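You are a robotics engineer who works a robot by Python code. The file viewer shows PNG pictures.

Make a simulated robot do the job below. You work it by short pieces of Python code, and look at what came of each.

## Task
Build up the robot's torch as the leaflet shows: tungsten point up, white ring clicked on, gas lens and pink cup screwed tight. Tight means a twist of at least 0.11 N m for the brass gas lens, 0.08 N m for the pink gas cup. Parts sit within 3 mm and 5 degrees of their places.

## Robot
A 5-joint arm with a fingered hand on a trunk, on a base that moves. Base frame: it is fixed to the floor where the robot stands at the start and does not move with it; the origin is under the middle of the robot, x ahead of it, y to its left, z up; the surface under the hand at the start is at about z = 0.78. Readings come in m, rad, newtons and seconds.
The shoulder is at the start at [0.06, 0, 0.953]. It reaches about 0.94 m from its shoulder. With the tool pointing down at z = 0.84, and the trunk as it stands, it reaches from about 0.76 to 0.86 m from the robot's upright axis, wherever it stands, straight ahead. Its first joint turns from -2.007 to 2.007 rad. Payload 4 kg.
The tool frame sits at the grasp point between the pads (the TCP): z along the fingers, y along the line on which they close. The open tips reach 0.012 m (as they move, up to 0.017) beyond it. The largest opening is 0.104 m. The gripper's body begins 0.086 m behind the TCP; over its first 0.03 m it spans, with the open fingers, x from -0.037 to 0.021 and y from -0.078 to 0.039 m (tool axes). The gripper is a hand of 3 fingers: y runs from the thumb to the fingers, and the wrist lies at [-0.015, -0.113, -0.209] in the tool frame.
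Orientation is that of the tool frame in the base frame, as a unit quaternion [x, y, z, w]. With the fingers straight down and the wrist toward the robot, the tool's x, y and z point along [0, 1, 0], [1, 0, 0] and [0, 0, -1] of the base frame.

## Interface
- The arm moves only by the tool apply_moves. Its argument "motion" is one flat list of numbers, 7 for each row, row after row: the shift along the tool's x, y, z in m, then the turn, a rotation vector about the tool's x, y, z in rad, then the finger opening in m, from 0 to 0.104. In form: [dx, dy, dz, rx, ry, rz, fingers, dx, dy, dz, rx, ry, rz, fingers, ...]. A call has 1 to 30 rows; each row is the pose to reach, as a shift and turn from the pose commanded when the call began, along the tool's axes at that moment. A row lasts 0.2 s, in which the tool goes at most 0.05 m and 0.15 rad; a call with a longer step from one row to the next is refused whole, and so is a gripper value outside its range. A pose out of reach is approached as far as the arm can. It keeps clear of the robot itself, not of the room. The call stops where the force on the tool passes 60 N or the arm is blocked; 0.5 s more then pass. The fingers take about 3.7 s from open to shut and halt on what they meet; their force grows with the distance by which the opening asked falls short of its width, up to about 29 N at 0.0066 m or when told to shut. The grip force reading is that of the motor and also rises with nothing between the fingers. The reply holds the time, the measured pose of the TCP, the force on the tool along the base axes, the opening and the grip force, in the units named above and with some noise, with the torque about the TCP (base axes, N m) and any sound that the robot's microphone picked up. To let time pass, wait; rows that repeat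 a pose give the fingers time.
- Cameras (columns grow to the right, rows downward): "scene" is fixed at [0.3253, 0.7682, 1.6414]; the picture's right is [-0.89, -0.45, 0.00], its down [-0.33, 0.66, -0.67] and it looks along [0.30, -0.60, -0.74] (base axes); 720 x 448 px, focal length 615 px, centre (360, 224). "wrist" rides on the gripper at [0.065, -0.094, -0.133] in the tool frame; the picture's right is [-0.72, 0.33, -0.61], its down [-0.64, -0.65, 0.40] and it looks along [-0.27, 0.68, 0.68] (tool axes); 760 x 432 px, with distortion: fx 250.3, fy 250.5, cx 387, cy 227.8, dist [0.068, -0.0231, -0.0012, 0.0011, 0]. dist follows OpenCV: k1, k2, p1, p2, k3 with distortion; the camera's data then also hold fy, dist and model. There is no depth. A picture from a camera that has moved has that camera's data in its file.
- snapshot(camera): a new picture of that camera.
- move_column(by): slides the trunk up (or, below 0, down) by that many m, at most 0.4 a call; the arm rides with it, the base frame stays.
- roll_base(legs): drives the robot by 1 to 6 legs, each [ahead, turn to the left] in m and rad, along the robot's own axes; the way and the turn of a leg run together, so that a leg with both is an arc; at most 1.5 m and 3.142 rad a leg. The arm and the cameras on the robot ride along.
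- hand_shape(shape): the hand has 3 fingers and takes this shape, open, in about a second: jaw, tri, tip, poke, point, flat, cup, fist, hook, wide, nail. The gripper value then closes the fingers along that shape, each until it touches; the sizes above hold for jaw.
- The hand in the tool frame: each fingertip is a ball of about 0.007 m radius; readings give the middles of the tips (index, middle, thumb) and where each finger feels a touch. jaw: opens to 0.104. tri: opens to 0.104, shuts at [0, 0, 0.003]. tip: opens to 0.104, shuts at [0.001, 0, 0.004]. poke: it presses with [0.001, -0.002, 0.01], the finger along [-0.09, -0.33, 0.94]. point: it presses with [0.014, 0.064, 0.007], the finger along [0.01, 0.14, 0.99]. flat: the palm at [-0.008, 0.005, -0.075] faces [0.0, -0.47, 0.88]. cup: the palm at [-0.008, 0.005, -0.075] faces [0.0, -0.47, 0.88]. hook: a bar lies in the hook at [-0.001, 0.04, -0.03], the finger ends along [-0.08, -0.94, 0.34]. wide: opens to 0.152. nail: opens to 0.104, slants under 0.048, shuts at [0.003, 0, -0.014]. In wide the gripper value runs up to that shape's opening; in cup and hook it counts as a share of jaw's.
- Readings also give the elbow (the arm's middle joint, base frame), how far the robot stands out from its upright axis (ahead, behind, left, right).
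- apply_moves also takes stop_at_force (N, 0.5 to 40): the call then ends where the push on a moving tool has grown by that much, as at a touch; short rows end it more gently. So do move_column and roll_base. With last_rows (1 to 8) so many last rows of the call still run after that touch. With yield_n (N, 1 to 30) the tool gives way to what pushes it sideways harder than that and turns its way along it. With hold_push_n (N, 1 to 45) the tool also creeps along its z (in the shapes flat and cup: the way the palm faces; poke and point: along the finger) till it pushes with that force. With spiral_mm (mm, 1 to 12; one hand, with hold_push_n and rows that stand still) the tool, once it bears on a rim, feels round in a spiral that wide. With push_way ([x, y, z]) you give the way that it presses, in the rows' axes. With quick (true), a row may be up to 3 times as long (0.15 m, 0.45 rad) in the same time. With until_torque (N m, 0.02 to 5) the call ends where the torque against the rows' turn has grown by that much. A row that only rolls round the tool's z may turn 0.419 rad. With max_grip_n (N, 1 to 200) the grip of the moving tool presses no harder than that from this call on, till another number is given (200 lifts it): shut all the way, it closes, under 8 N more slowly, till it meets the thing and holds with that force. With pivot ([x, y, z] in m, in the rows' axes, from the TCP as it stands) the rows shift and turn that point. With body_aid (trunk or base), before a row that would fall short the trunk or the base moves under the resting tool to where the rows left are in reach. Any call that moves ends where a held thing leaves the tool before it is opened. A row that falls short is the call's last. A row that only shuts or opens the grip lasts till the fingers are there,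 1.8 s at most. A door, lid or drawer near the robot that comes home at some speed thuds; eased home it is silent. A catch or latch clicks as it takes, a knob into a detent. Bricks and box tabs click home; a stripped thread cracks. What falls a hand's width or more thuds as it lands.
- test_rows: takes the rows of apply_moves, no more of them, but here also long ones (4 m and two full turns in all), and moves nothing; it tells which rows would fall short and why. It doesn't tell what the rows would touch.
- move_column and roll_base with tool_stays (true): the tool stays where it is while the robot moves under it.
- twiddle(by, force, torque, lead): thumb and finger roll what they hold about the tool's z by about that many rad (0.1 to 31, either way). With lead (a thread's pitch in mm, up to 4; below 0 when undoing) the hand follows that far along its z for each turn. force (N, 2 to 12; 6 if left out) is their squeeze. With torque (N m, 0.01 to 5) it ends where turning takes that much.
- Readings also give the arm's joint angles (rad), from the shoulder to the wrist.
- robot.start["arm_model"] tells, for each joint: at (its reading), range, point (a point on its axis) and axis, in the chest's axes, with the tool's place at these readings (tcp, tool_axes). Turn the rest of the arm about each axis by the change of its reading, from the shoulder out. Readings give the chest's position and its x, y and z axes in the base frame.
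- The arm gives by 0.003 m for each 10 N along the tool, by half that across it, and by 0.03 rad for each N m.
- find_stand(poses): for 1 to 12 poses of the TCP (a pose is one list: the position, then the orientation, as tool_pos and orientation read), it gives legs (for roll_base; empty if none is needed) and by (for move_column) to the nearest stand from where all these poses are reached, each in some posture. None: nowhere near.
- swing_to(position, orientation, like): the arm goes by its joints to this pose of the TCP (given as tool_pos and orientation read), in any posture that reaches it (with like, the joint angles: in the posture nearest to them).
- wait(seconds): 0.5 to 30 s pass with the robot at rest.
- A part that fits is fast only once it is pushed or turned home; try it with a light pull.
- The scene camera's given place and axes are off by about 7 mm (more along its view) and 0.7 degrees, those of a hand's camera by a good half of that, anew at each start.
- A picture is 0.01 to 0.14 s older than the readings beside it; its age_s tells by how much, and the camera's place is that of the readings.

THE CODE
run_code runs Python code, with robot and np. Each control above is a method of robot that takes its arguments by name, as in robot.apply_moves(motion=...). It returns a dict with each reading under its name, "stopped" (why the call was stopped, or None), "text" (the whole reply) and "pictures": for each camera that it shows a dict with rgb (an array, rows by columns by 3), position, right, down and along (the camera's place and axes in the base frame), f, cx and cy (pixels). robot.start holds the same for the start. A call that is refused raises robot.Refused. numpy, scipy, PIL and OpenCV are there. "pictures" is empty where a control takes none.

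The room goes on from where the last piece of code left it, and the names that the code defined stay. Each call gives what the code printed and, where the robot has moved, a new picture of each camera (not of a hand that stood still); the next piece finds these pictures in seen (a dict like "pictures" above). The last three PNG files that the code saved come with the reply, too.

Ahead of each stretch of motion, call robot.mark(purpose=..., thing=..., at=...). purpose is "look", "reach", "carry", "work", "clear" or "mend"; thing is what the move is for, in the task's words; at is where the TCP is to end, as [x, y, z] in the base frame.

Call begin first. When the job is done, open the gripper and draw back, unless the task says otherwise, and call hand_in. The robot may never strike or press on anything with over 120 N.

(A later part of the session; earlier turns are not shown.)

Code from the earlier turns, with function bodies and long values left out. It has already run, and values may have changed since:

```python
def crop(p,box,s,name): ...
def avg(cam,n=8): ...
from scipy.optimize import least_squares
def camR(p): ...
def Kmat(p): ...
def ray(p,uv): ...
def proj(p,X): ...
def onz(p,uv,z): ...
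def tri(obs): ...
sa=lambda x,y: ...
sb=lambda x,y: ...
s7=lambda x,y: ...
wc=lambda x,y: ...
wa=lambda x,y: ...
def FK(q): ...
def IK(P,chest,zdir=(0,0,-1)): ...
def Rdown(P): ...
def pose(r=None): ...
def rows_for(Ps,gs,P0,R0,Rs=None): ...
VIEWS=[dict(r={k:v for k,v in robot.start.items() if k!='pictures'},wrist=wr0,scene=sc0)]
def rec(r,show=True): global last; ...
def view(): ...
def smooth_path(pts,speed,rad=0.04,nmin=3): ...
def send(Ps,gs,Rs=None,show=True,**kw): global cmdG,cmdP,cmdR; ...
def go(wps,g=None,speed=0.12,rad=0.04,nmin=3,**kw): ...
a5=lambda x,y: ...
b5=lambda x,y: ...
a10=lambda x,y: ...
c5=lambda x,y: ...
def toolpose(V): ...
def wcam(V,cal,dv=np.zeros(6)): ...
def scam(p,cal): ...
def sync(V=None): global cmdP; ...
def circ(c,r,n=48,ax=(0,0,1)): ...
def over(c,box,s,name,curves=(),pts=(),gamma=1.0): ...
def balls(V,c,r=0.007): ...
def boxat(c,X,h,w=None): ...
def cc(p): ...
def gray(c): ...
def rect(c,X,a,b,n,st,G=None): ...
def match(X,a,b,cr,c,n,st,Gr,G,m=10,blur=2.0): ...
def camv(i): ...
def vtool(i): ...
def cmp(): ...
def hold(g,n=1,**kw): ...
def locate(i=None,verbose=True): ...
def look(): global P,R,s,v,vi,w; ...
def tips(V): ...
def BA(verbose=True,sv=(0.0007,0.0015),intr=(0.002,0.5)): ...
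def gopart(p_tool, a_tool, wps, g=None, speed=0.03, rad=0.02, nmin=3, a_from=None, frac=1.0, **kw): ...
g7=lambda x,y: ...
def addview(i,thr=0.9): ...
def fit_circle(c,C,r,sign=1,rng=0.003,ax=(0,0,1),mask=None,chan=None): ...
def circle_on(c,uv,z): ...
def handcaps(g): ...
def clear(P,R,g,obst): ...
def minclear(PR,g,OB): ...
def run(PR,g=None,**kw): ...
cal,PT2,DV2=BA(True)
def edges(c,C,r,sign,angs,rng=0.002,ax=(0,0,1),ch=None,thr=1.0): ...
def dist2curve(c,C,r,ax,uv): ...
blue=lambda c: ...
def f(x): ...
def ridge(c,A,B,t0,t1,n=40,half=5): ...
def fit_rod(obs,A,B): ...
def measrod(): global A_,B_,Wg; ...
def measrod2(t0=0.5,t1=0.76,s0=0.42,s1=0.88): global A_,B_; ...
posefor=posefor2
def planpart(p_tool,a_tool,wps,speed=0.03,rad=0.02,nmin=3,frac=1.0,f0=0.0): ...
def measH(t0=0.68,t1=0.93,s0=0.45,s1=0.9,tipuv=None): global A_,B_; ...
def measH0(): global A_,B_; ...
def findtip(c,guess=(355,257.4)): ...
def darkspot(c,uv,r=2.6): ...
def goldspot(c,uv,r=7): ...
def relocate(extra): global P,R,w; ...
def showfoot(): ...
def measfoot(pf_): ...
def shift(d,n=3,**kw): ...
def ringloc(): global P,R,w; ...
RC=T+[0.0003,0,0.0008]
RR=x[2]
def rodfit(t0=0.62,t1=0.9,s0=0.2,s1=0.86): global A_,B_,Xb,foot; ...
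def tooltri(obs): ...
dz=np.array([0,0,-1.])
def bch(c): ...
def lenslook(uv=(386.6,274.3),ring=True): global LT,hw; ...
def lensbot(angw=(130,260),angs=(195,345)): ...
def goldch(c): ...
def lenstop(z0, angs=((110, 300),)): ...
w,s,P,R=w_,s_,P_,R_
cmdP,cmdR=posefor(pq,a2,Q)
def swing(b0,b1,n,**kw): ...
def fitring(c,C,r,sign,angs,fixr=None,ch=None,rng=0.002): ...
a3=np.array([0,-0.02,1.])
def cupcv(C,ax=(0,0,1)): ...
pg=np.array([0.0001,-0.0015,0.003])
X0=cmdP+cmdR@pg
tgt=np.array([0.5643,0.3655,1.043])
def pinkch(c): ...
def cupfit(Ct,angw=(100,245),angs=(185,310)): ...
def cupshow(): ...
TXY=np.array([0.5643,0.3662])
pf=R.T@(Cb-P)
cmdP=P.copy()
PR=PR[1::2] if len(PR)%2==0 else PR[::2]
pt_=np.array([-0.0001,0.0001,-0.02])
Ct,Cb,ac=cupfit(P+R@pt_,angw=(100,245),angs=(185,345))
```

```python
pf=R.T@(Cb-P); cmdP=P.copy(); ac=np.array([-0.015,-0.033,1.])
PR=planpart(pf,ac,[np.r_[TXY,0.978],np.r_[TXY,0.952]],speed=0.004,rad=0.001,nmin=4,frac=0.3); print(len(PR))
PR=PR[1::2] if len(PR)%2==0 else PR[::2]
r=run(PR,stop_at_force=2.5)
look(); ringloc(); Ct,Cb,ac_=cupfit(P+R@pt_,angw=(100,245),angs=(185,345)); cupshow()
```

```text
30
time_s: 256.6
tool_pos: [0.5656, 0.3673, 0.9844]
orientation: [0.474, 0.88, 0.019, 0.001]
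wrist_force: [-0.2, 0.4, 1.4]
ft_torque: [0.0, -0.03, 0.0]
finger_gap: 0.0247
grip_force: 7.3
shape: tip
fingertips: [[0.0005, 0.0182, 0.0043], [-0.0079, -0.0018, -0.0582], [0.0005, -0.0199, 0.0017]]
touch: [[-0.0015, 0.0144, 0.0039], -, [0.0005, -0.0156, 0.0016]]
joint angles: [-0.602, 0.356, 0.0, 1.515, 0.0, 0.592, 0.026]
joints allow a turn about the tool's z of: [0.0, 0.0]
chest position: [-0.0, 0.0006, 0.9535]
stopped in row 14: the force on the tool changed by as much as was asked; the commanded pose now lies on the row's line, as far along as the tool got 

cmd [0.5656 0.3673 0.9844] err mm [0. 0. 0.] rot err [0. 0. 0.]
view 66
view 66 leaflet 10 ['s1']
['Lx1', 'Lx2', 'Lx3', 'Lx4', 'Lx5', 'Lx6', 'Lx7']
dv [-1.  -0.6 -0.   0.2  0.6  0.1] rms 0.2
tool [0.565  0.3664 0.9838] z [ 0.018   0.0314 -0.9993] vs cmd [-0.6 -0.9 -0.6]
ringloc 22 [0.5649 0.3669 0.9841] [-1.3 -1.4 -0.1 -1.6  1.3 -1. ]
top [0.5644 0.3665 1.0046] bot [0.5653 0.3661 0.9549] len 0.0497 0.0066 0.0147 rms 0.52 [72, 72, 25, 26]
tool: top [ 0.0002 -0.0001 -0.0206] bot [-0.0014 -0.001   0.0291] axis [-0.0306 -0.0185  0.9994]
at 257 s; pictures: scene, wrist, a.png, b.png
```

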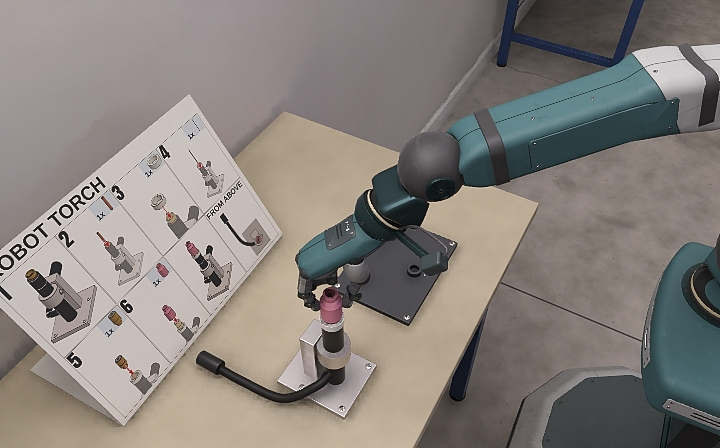

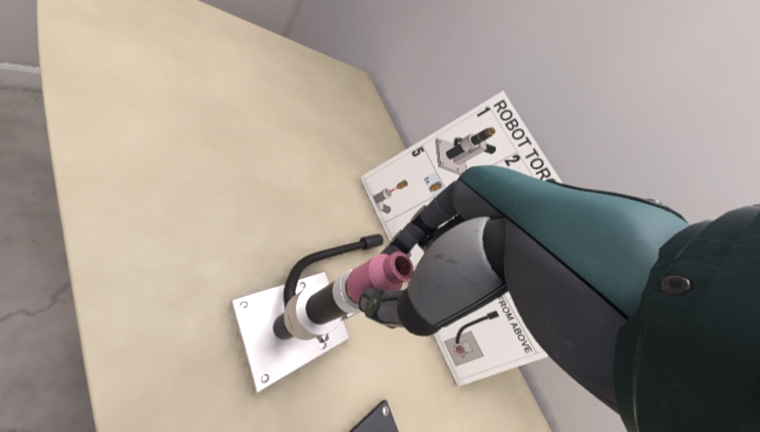

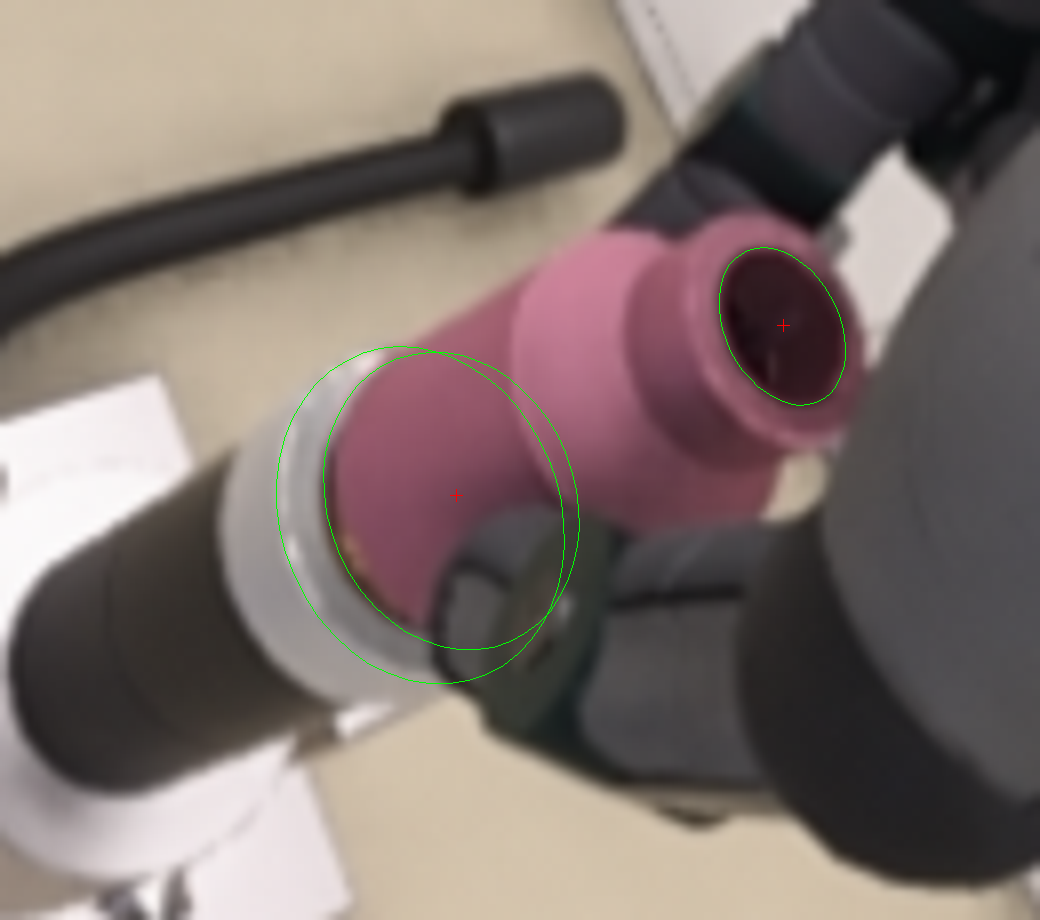

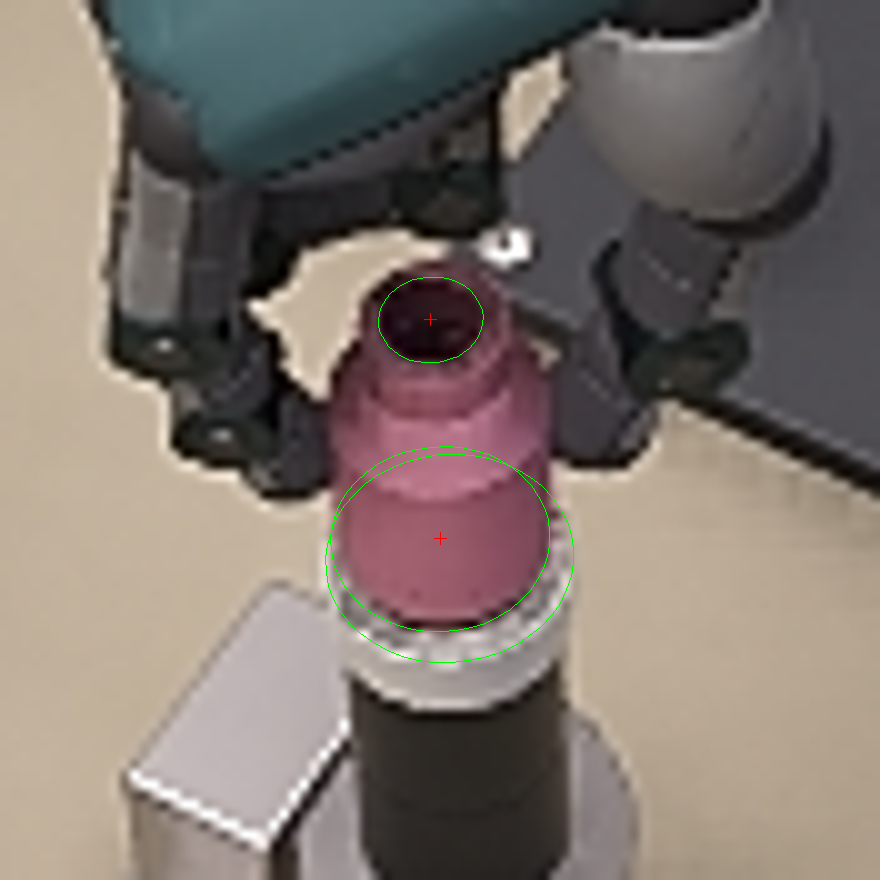

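```python
robot.mark(purpose='work',thing='pink gas cup',at=[0.5649,0.3669,0.978])
r=robot.twiddle(by=6.28,force=6,torque=0.06,lead=1.6); rec(r); cmdP,cmdR=pose(r); cmdG=r['finger_gap']
def cuptop(z0):
    Ct=np.r_[TXY,z0]; ri=0.0066
    for it in range(3):
        e1=edges(w,Ct,ri,-1,[(0,360)],rng=0.0018,ch=w['rgbf'][:,:,0],thr=0.5); e2=edges(s,Ct,ri,-1,[(0,360)],rng=0.0018,ch=s['rgbf'][:,:,0],thr=0.5)
        so=least_squares(lambda x:np.r_[dist2curve(w,x[:3],x[3],(0,0,1),e1),dist2curve(s,x[:3],x[3],(0,0,1),e2)],np.r_[Ct,ri],x_scale=1e-3,loss='soft_l1',f_scale=0.2); Ct,ri=so.x[:3],so.x[3]
    s2=least_squares(lambda x:dist2curve(s,np.r_[TXY,x[0]],x[1],(0,0,1),e2),[Ct[2],ri],x_scale=1e-3,loss='soft_l1',f_scale=0.2)
    print('cup top',Ct,ri.round(4),'tool',R.T@(Ct-P),'z by scene alone',s2.x[0].round(4)); return Ct
look(); ringloc(); Ct=cuptop(1.003); Cb=Ct+dz*0.0465; cupshow()
```

```text
time_s: 277.1
tool_pos: [0.5641, 0.3665, 0.9828]
orientation: [0.474, 0.88, 0.018, 0.001]
wrist_force: [0.5, 1.1, 0.3]
ft_torque: [0.02, -0.02, 0.0]
finger_gap: 0.03
grip_force: 0.1
shape: tip
fingertips: [[0.0064, 0.0219, 0.0048], [-0.0084, -0.003, -0.051], [-0.0056, -0.0234, 0.0027]]
joint angles: [-0.602, 0.356, 0.0, 1.518, 0.0, 0.59, 0.026]
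chest position: [-0.0, 0.0006, 0.9535]
fingers rolled: 6.336
strokes: 10 

view 67
view 67 leaflet 11 ['s1']
['Lx1', 'Lx2', 'Lx3', 'Lx4', 'Lx5', 'Lx6', 'Lx7']
dv [-1.   0.8  0.3 -1.1 -0.4  0.4] rms 0.2
tool [0.5649 0.3662 0.9824] z [ 0.0173  0.0295 -0.9994] vs cmd [ 0.8 -0.3 -0.4]
ringloc 18 [0.5648 0.3659 0.9821] [-1.1  1.4  0.4  0.1 -0.2  0.9]
cup top [0.5662 0.3647 1.001 ] 0.0077 tool [-0.0015  0.001  -0.019 ] z by scene alone 1.0041
at 277 s; pictures: scene, wrist, a.png, b.png
```

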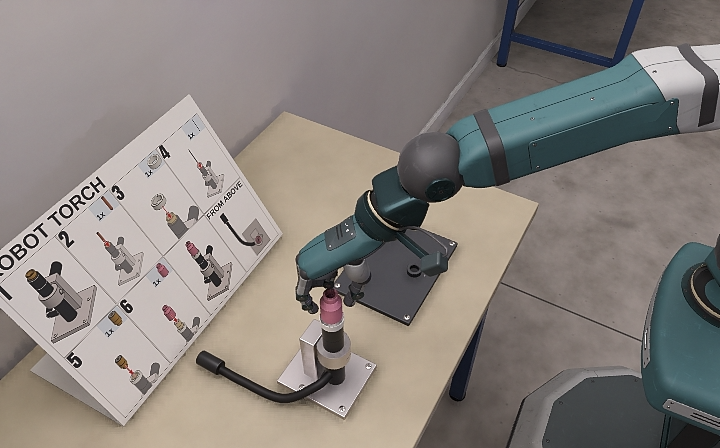

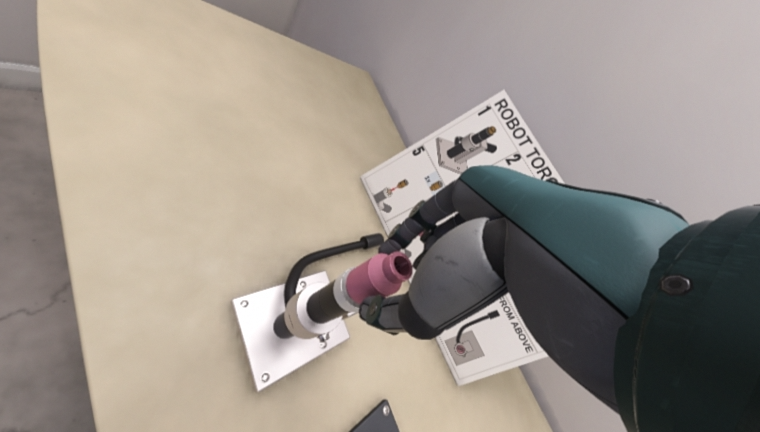

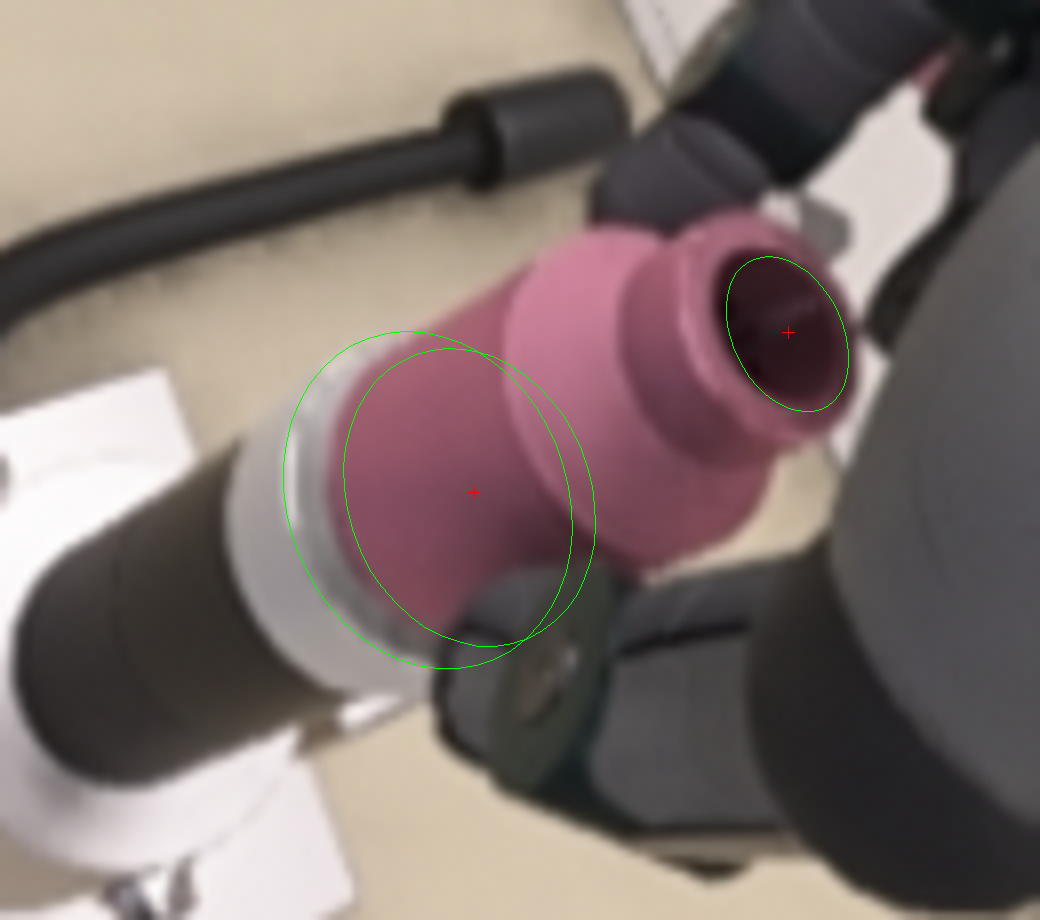

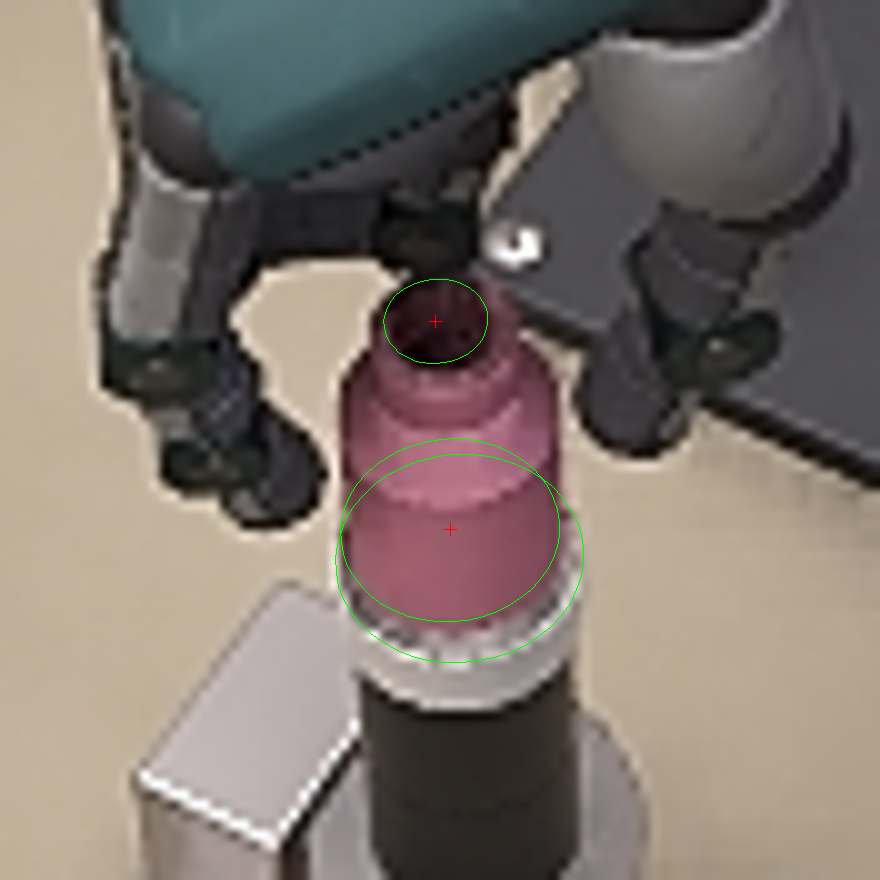

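```python
r=robot.twiddle(by=16,force=8,torque=0.115,lead=1.9); rec(r); cmdP,cmdR=pose(r); cmdG=r['finger_gap']
def cupz(c_s,c_w,z0):
    out=[]
    for c,dzz,rr,sg,an in ((c_s,0.0175,0.0147,1,[(225,315)]),(c_w,0.0175,0.0147,1,[(150,230)]),(c_w,0.0,0.0066,-1,[(0,360)])):
        z=fitring(c,np.r_[TXY,z0-dzz],rr,sg,an,fixr=rr,ch=c['rgbf'][:,:,0],rng=0.002)[0]; out.append(round(float(z+dzz),4))
    return out
look(); ringloc()
for i in (66,67,vi): print(i,cupz(scam(VIEWS[i]['scene'],cal),camv(i),vtool(i)[0][2]+0.0203))
Ct=np.r_[TXY,cupz(s,w,P[2]+0.0203)[2]]; Cb=Ct+dz*0.0465; cupshow()
```

```text
time_s: 306.5
tool_pos: [0.5657, 0.3667, 0.9749]
orientation: [0.473, 0.881, 0.019, 0.001]
wrist_force: [0.0, -0.7, 4.9]
mean force: [-0.03, -0.52, 3.98]
ft_torque: [0.01, 0.01, 0.0]
finger_gap: 0.0269
grip_force: 9.2
shape: tip
fingertips: [[0.0011, 0.018, 0.0036], [-0.0092, -0.0026, -0.0592], [0.0002, -0.0204, 0.0017]]
touch: [[0.0008, 0.0133, 0.0032], -, [0.0011, -0.0142, 0.0033]]
joint angles: [-0.602, 0.363, 0.0, 1.531, 0.0, 0.569, 0.024]
chest position: [-0.0002, 0.0004, 0.9535]
fingers rolled: 8.063
strokes: 11
stopped: the wrist has no room to roll 

view 68
view 68 leaflet 10 ['s1']
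['Lx1', 'Lx2', 'Lx3', 'Lx4', 'Lx5', 'Lx6', 'Lx7']
dv [-0.6 -0.9  0.1  1.2 -0.7 -0.6] rms 0.13
tool [0.5652 0.3663 0.9753] z [ 0.0192  0.0297 -0.9994] vs cmd [-0.5 -0.4  0.4]
ringloc 23 [0.5652 0.3666 0.9754] [-0.7 -1.3  0.1  0.2 -0.3 -1.2]
66 [1.0039, 1.0047, 1.0048]
67 [1.0018, 1.0022, 1.0021]
Traceback (most recent call last):
  File "code102", line 5, in cupz
    z=fitring(c,np.r_[TXY,z0-dzz],rr,sg,an,fixr=rr,ch=c['rgbf'][:,:,0],rng=0.002)[0]; out.append(round(float(z+dzz),4))
      ~~~~~~~^^^^^^^^^^^^^^^^^^^^^^^^^^^^^^^^^^^^^^^^^^^^^^^^^^^^^^^^^^^^^^^^^^^^
  File "code93", line 6, in fitring
    so=least_squares(lambda x:np.r_[dist2curve(c,np.r_[C[:2],x[0]],x[1],(0,0,1),e),(x[1]-(fixr or r))/(0.00002 if fixr else 0.01)],[C[2],r],x_scale=1e-3,loss='soft_l1',f_scale=0.3); C[2],r=so.x
  File "code93", line 6, in <lambda>
    so=least_squares(lambda x:np.r_[dist2curve(c,np.r_[C[:2],x[0]],x[1],(0,0,1),e),(x[1]-(fixr or r))/(0.00002 if fixr else 0.01)],[C[2],r],x_scale=1e-3,loss='soft_l1',f_scale=0.3); C[2],r=so.x
                                    ~~~~~~~~~~^^^^^^^^^^^^^^^^^^^^^^^^^^^^^^^^^^^^
  File "code29", line 17, in dist2curve
    Q=proj(c,circ(C,r,181,ax)); a=Q[:-1];b=Q[1:]; m=(a+b)/2; k=np.linalg.norm(uv[:,None]-m[None],axis=2).argmin(1); t=(b-a)[k]; t/=np.linalg.norm(t,axis=1)[:,None]; e=uv-m[k]
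                                                                              ~~~~~~~~~~^~~~~~~~
ValueError: operands could not be broadcast together with shapes (0,1) (1,180,2)
at 307 s; pictures: scene, wrist
```

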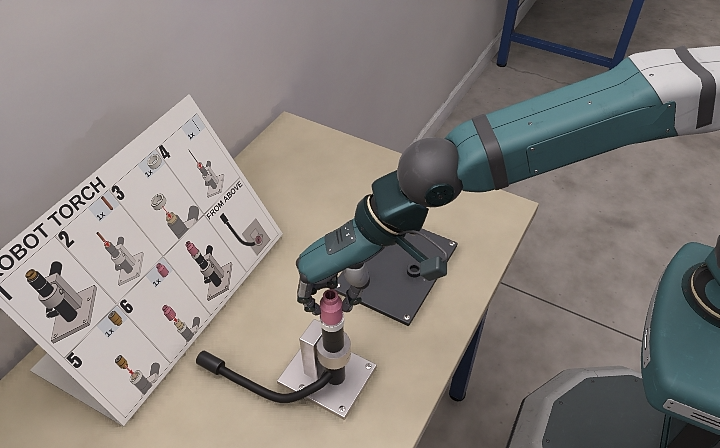

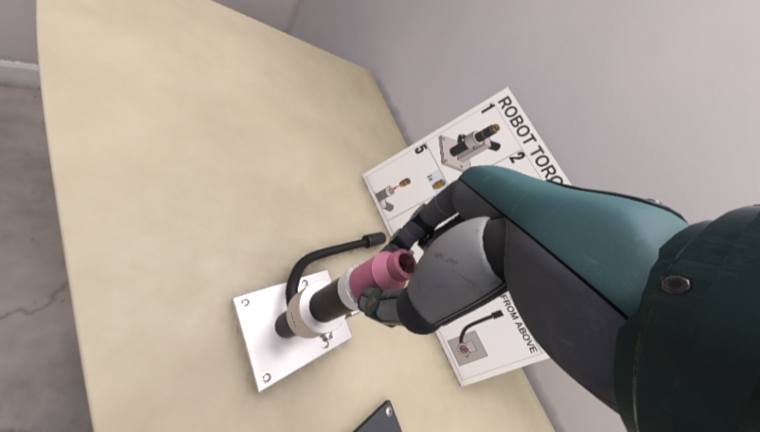

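```python
print(cupz(s,w,0.999))
Ct=np.r_[TXY,cupz(s,w,0.999)[2]]; Cb=Ct+dz*0.0465; print(R.T@(Ct-P))
over(w,(320,225,440,335),9,'a.png',[circ(Ct,0.0066)],gamma=0.8)
over(s,boxat(s,[0.5643,0.3662,0.985],42),11,'b.png',gamma=0.8)
```

```text
[0.9992, 1.0002, 1.0002]
[ 0.0005 -0.0002 -0.0248]
at 307 s; pictures: a.png, b.png
```

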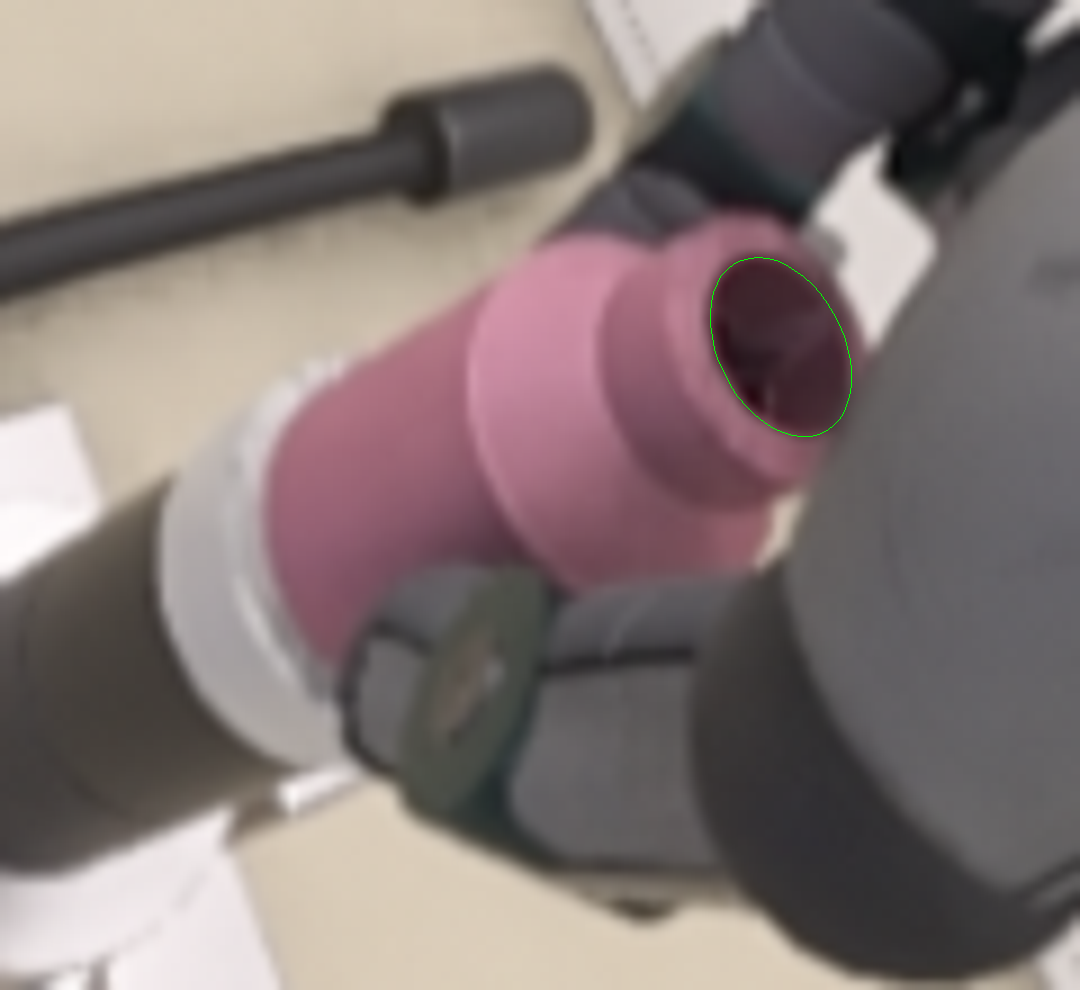

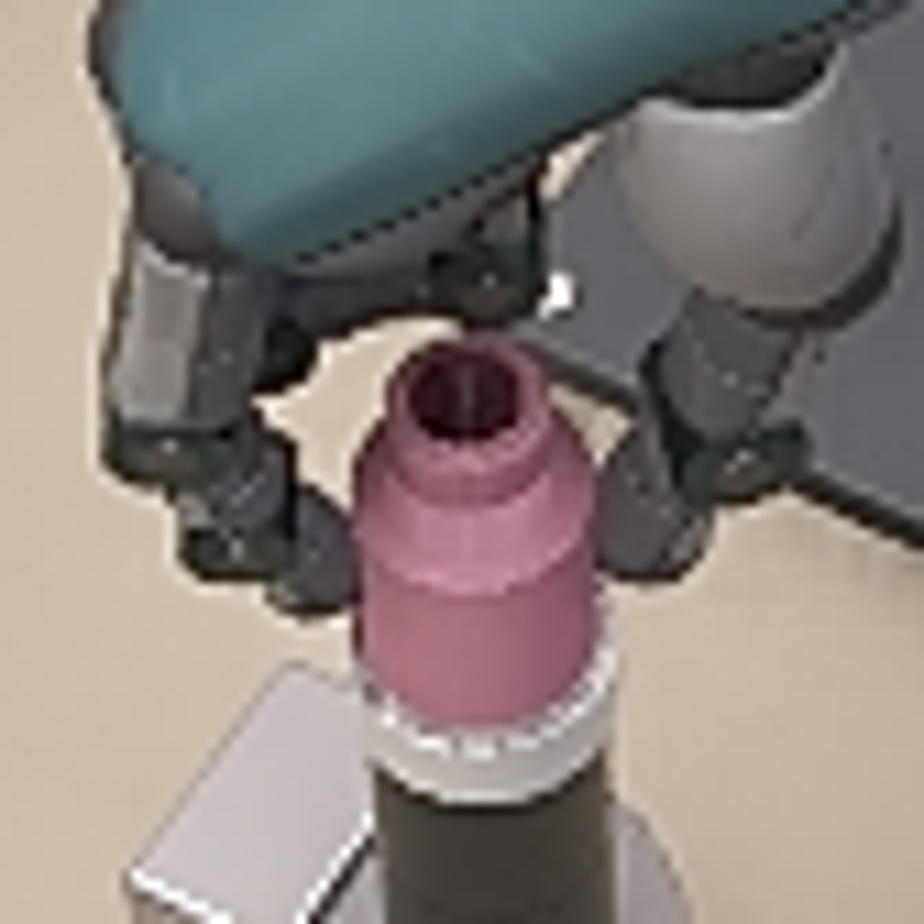

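```python
Q=np.r_[TXY,P[2]-0.003]; pq=R.T@(Q-P); print(pq)
cmdP,cmdR=posefor(pq,ac,Q)
r=hold(0.0,1,max_grip_n=12)
PR=[posefor(pq,[-np.tan(np.radians(0.86+4.2*t)),-0.033,1],Q+t*np.array([0,-0.0002,0.001])) for t in (0.5,1)]
r=run(PR,g=0.0,until_torque=0.12)
```

```text
[ 0.0002 -0.0011  0.003 ]
time_s: 307.1
tool_pos: [0.5643, 0.366, 0.9758]
orientation: [0.473, 0.881, 0.018, 0.002]
wrist_force: [-0.8, 0.8, 2.5]
mean force: [-0.12, -0.07, 2.91]
ft_torque: [-0.04, 0.02, 0.04]
finger_gap: 0.0246
grip_force: 11.9
shape: tip
fingertips: [[-0.0006, 0.0181, 0.0041], [-0.0092, -0.0026, -0.0592], [-0.0003, -0.0194, 0.0032]]
touch: [[-0.0002, 0.0128, 0.0025], -, [0.0, -0.0152, 0.0028]]
joint angles: [-0.602, 0.361, 0.0, 1.529, 0.0, 0.572, 0.024]
joints allow a turn about the tool's z of: [0.0, 0.0]
chest position: [-0.0002, 0.0005, 0.9534] 

cmd [0.5652 0.3666 0.9754] err mm [-0.9118 -0.5524  0.4093] rot err [-0.0006 -0.0013 -0.0044]
time_s: 308.4
tool_pos: [0.5648, 0.3661, 0.9759]
orientation: [0.516, 0.856, 0.037, -0.028]
wrist_force: [-2.1, -1.3, 1.5]
ft_torque: [-0.02, 0.01, 0.1]
finger_gap: 0.025
grip_force: 12.4
shape: tip
fingertips: [[0.0006, 0.0171, 0.0045], [-0.0092, -0.0026, -0.0592], [-0.0025, -0.0199, 0.0032]]
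touch: [[-0.0002, 0.0131, 0.0031], -, [-0.0013, -0.0152, 0.0024]]
joint angles: [-0.597, 0.356, 0.0, 1.546, 0.0, 0.555, 0.14]
joints allow a turn about the tool's z of: [0.0, 0.0]
chest position: [-0.0003, 0.0005, 0.9535] 

cmd [0.5653 0.3661 0.9764] err mm [-0.5437  0.0319 -0.4675] rot err [-0.0013 -0.002  -0.0035]
at 308 s; pictures: scene, wrist
```

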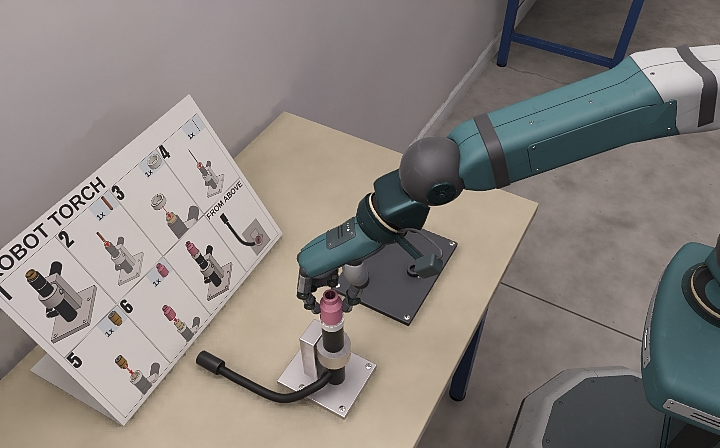

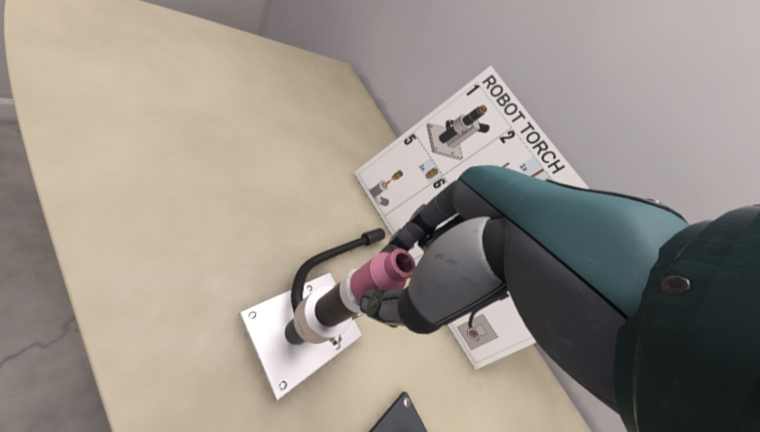

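```python
PR=[posefor(pq,[-np.tan(np.radians(5.06+3.3)),-0.033,1],Q+np.array([-0.0002,-0.0003,0.0013]))]
r=run(PR,g=0.0,until_torque=0.07)
r=robot.wait(seconds=0.5); rec(r)
look(); ringloc(); print(cupz(s,w,0.9995)); print('axis in tool',R.T@(Q-P),'top in tool',R.T@(np.r_[TXY,0.9998]-P))
over(w,(320,225,440,335),9,'a.png',gamma=0.8)
over(s,boxat(s,[0.5643,0.3662,0.985],42),11,'b.png',gamma=0.8)
```

```text
time_s: 309.1
tool_pos: [0.5646, 0.3658, 0.9759]
orientation: [0.547, 0.834, 0.053, -0.052]
wrist_force: [-1.7, 2.2, 0.3]
ft_torque: [-0.01, 0.03, 0.16]
finger_gap: 0.0248
grip_force: 12.1
shape: tip
fingertips: [[0.0008, 0.0184, 0.0037], [-0.0092, -0.0026, -0.0592], [-0.0019, -0.0206, 0.0021]]
touch: [[0.0, 0.014, 0.0034], -, [-0.0017, -0.0154, 0.0032]]
joint angles: [-0.592, 0.347, 0.0, 1.564, 0.0, 0.541, 0.23]
joints allow a turn about the tool's z of: [0.0, 0.0]
chest position: [-0.0001, 0.0007, 0.9535] 

cmd [0.5652 0.3657 0.9766] err mm [-0.6138  0.0661 -0.7381] rot err [ 0.0015 -0.0006 -0.0026]
time_s: 309.6
tool_pos: [0.5646, 0.3659, 0.976]
orientation: [0.546, 0.834, 0.052, -0.052]
wrist_force: [-0.3, 1.9, 0.9]
mean force: [-0.8, 1.0, 0.93]
ft_torque: [0.03, 0.02, 0.17]
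finger_gap: 0.0248
grip_force: 12.0
shape: tip
fingertips: [[0.0008, 0.0184, 0.0037], [-0.0092, -0.0026, -0.0592], [-0.0019, -0.0206, 0.0021]]
touch: [[-0.0005, 0.0139, 0.003], -, [-0.0014, -0.0152, 0.004]]
joint angles: [-0.592, 0.347, 0.0, 1.562, 0.0, 0.541, 0.229]
chest position: [-0.0001, 0.0007, 0.9535] 

view 69
view 69 leaflet 13 ['s1']
['Lx1', 'Lx2', 'Lx3', 'Lx5', 'Lx6', 'Lx7']
dv [-1.  -0.4 -0.7  0.6  0.3 -0. ] rms 0.08
tool [0.5651 0.366  0.9759] z [-0.0291  0.1456 -0.9889] vs cmd [-0.1  0.3 -0.7]
ringloc 25 [0.5651 0.3665 0.9762] [-1.4 -1.2 -0.7 -1.2  1.2 -0.8]
[0.9995, 1.0004, 1.0003]
axis in tool [-0.0005 -0.001   0.0038] top in tool [ 0.0035 -0.0001 -0.0233]
at 310 s; pictures: scene, wrist, a.png, b.png
```

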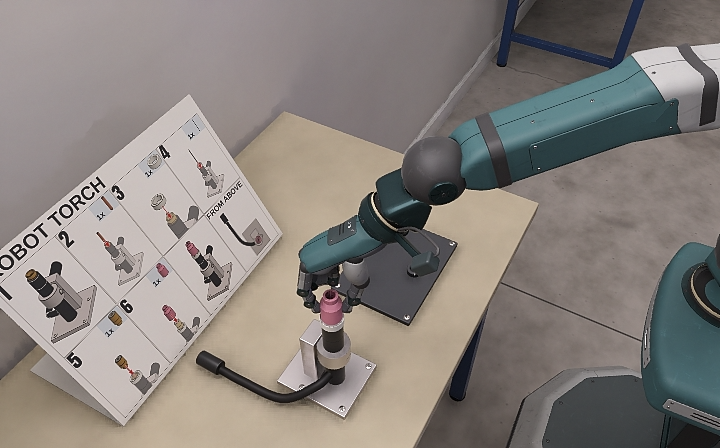

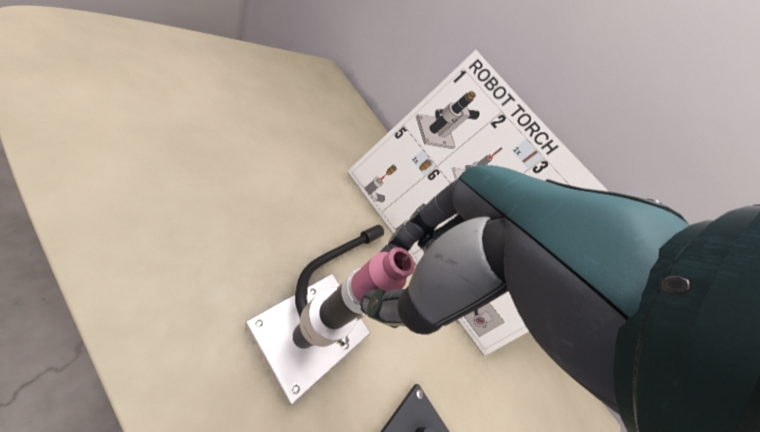

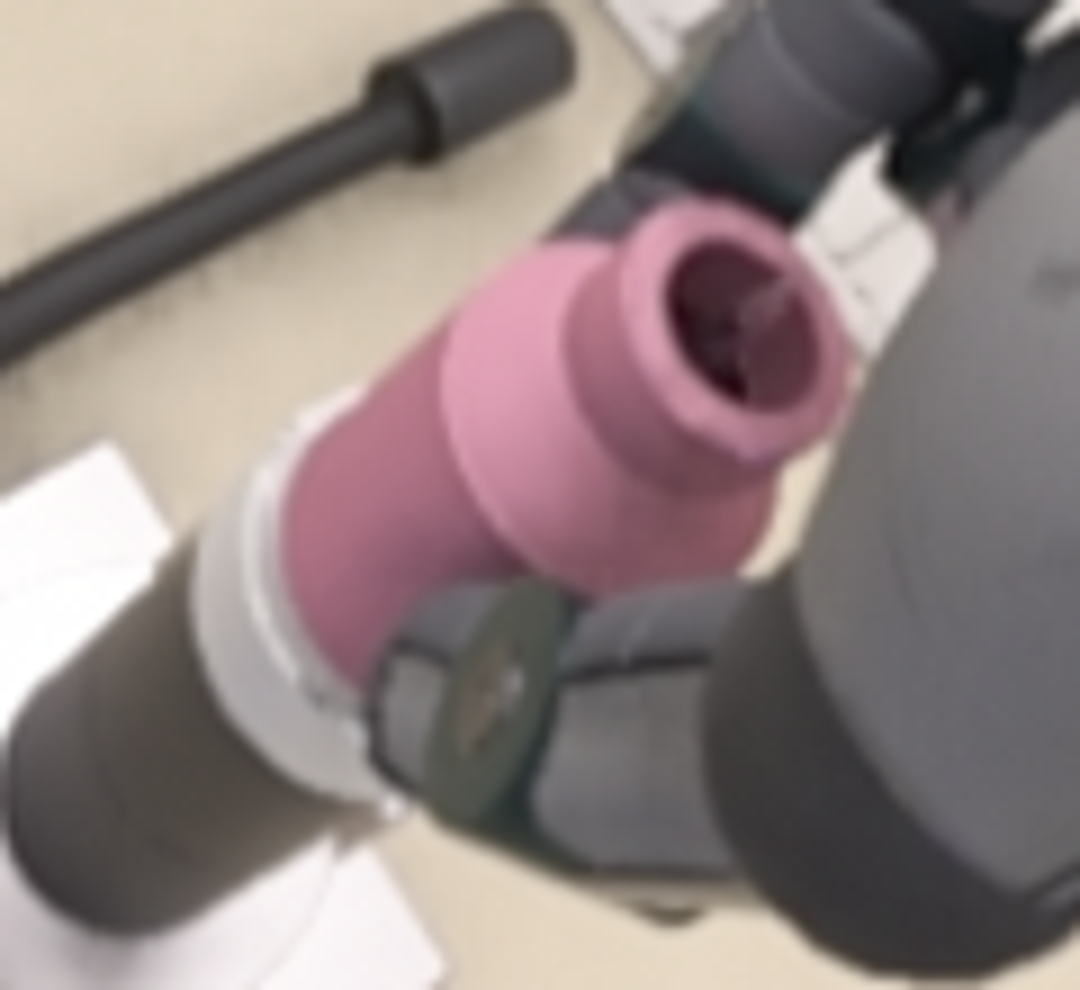

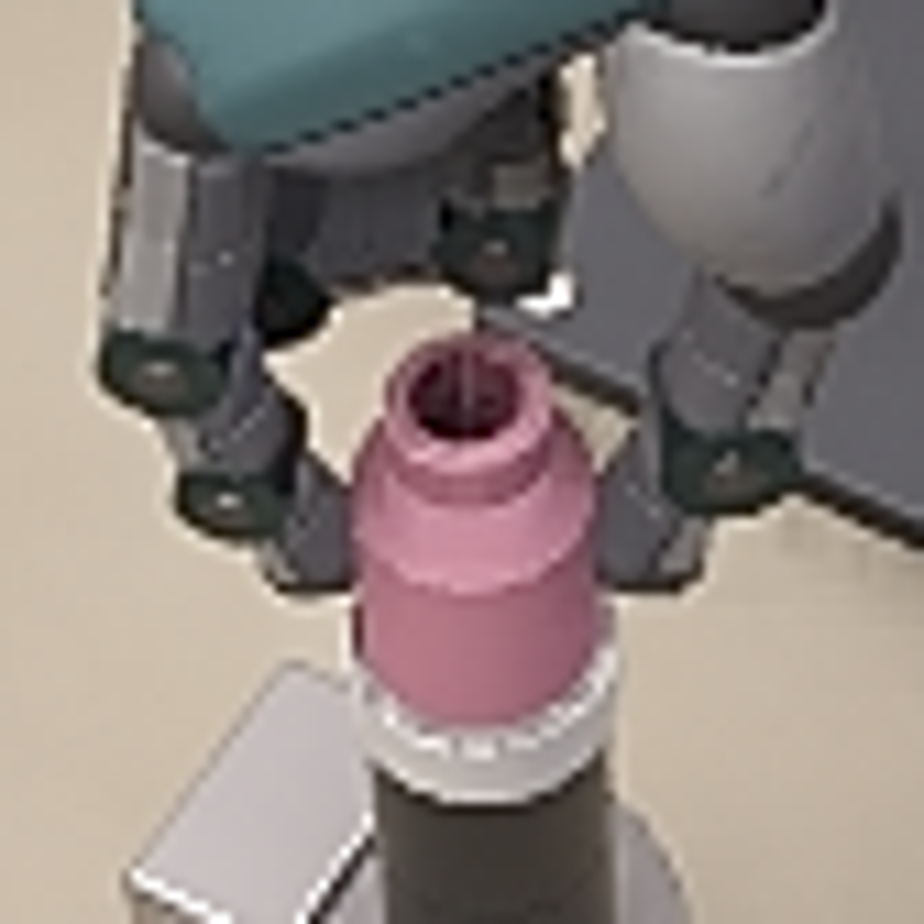

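```python
robot.mark(purpose='clear',thing='pink gas cup',at=[0.52,0.26,1.06])
X0=cmdP+cmdR@pq
PR=planpart(pq,[-0.1,-0.02,1],[X0+[0,-0.001,0.065],[0.52,0.26,1.06]],speed=0.022,rad=0.02,f0=0.3)
PR=[(cmdP+[0,0,0.0003],cmdR),(cmdP+[0,0,0.0008],cmdR)]+PR
print(np.array([p for p,_ in PR]))
gs=[0.032]*3+[0.036,0.042]+[0.055]*(len(PR)-5)
r=send([p for p,_ in PR],gs,[q for _,q in PR])
look(); ringloc(); print(cupz(s,w,0.9995))
Ct=cuptop(0.9998)
over(w,boxat(w,[0.5643,0.3662,0.975],45),11,'a.png')
over(s,boxat(s,[0.5643,0.3662,0.975],32),15,'b.png')
```

```text
[[0.5652 0.3657 0.9769]
 [0.5652 0.3657 0.9774]
 [0.5652 0.3657 0.9783]
 [0.5652 0.3657 0.9808]
 [0.5652 0.3656 0.9841]
 [0.5652 0.3656 0.9881]
 [0.5652 0.3655 0.9928]
 [0.5652 0.3654 0.9982]
 [0.5652 0.3653 1.0041]
 [0.5652 0.3652 1.0105]
 [0.5652 0.3651 1.0173]
 [0.5652 0.3649 1.0246]
 [0.5646 0.3633 1.0319]
 [0.563  0.3596 1.0384]
 [0.5605 0.3536 1.043 ]
 [0.5575 0.3465 1.0454]
 [0.5544 0.3391 1.0469]
 [0.5513 0.3317 1.0484]
 [0.5482 0.3244 1.0498]
 [0.5452 0.3172 1.0513]
 [0.5422 0.3101 1.0527]
 [0.5394 0.3033 1.0541]
 [0.5366 0.2968 1.0555]
 [0.534  0.2906 1.0567]
 [0.5316 0.2848 1.0579]
 [0.5293 0.2794 1.059 ]
 [0.5273 0.2746 1.06  ]
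 [0.5255 0.2703 1.0608]
 [0.5239 0.2666 1.0616]
 [0.5227 0.2636 1.0622]
 [0.5217 0.2614 1.0627]
 [0.5211 0.2599 1.063 ]]
Traceback (most recent call last):
  File "code106", line 7, in <module>
    r=send([p for p,_ in PR],gs,[q for _,q in PR])
  File "code6", line 24, in send
    r=robot.apply_moves(motion=rows_for(Ps,gs,cmdP,cmdR,Rs),**kw); rec(r,show)
Refused: motion must be a list of 7 to 210 entries
at 310 s; pictures: none, as the robot has not moved
```

```python
PR=PR[:4]+PR[5::2]
gs=[0.032]*3+[0.036,0.042]+[0.055]*(len(PR)-5)
r=send([p for p,_ in PR],gs,[q for _,q in PR])
look(); ringloc(); print(cupz(s,w,0.9995))
Ct=cuptop(0.9998)
over(w,boxat(w,[0.5643,0.3662,0.975],45),11,'a.png')
over(s,boxat(s,[0.5643,0.3662,0.975],32),15,'b.png')
```

```text
time_s: 314.2
tool_pos: [0.5221, 0.2605, 1.0614]
orientation: [0.574, 0.818, 0.035, -0.036]
wrist_force: [-0.6, -0.4, -1.4]
ft_torque: [-0.02, -0.01, -0.02]
finger_gap: 0.0533
grip_force: 0.0
shape: tip
fingertips: [[0.0005, 0.0351, 0.0044], [-0.009, -0.0044, -0.0474], [0.0008, -0.0353, 0.0033]]
joint angles: [-0.475, 0.047, 0.0, 1.695, 0.0, 0.731, 0.159]
joints allow a turn about the tool's z of: [0.0, 0.0]
chest position: [-0.0, 0.0005, 0.9535] 

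cmd [0.5211 0.2599 1.063 ] err mm [ 1.0092  0.5941 -1.56  ] rot err [ 0.0042 -0.0005 -0.0024]
view 70
view 70 leaflet 34 ['s4', 't1']
['Lx1', 'Lx2', 'Lx4', 'Lx5', 'Lx7']
dv [ 0.5  1.  -0.5 -0.7 -0.6  0.5] rms 0.16
tool [0.5224 0.2599 1.062 ] z [-0.0181  0.0976 -0.9951] vs cmd [ 1.3 -0.1 -0.9]
ringloc 20 [0.5224 0.26   1.0623] [ 0.6  0.6 -0.6 -1.5 -0.7  0.3]
[0.9993, 1.0008, 1.0003]
cup top [0.5647 0.3661 0.9998] 0.0064 tool [0.0787 0.0748 0.0717] z by scene alone 0.9997
at 314 s; pictures: scene, wrist, a.png, b.png
```

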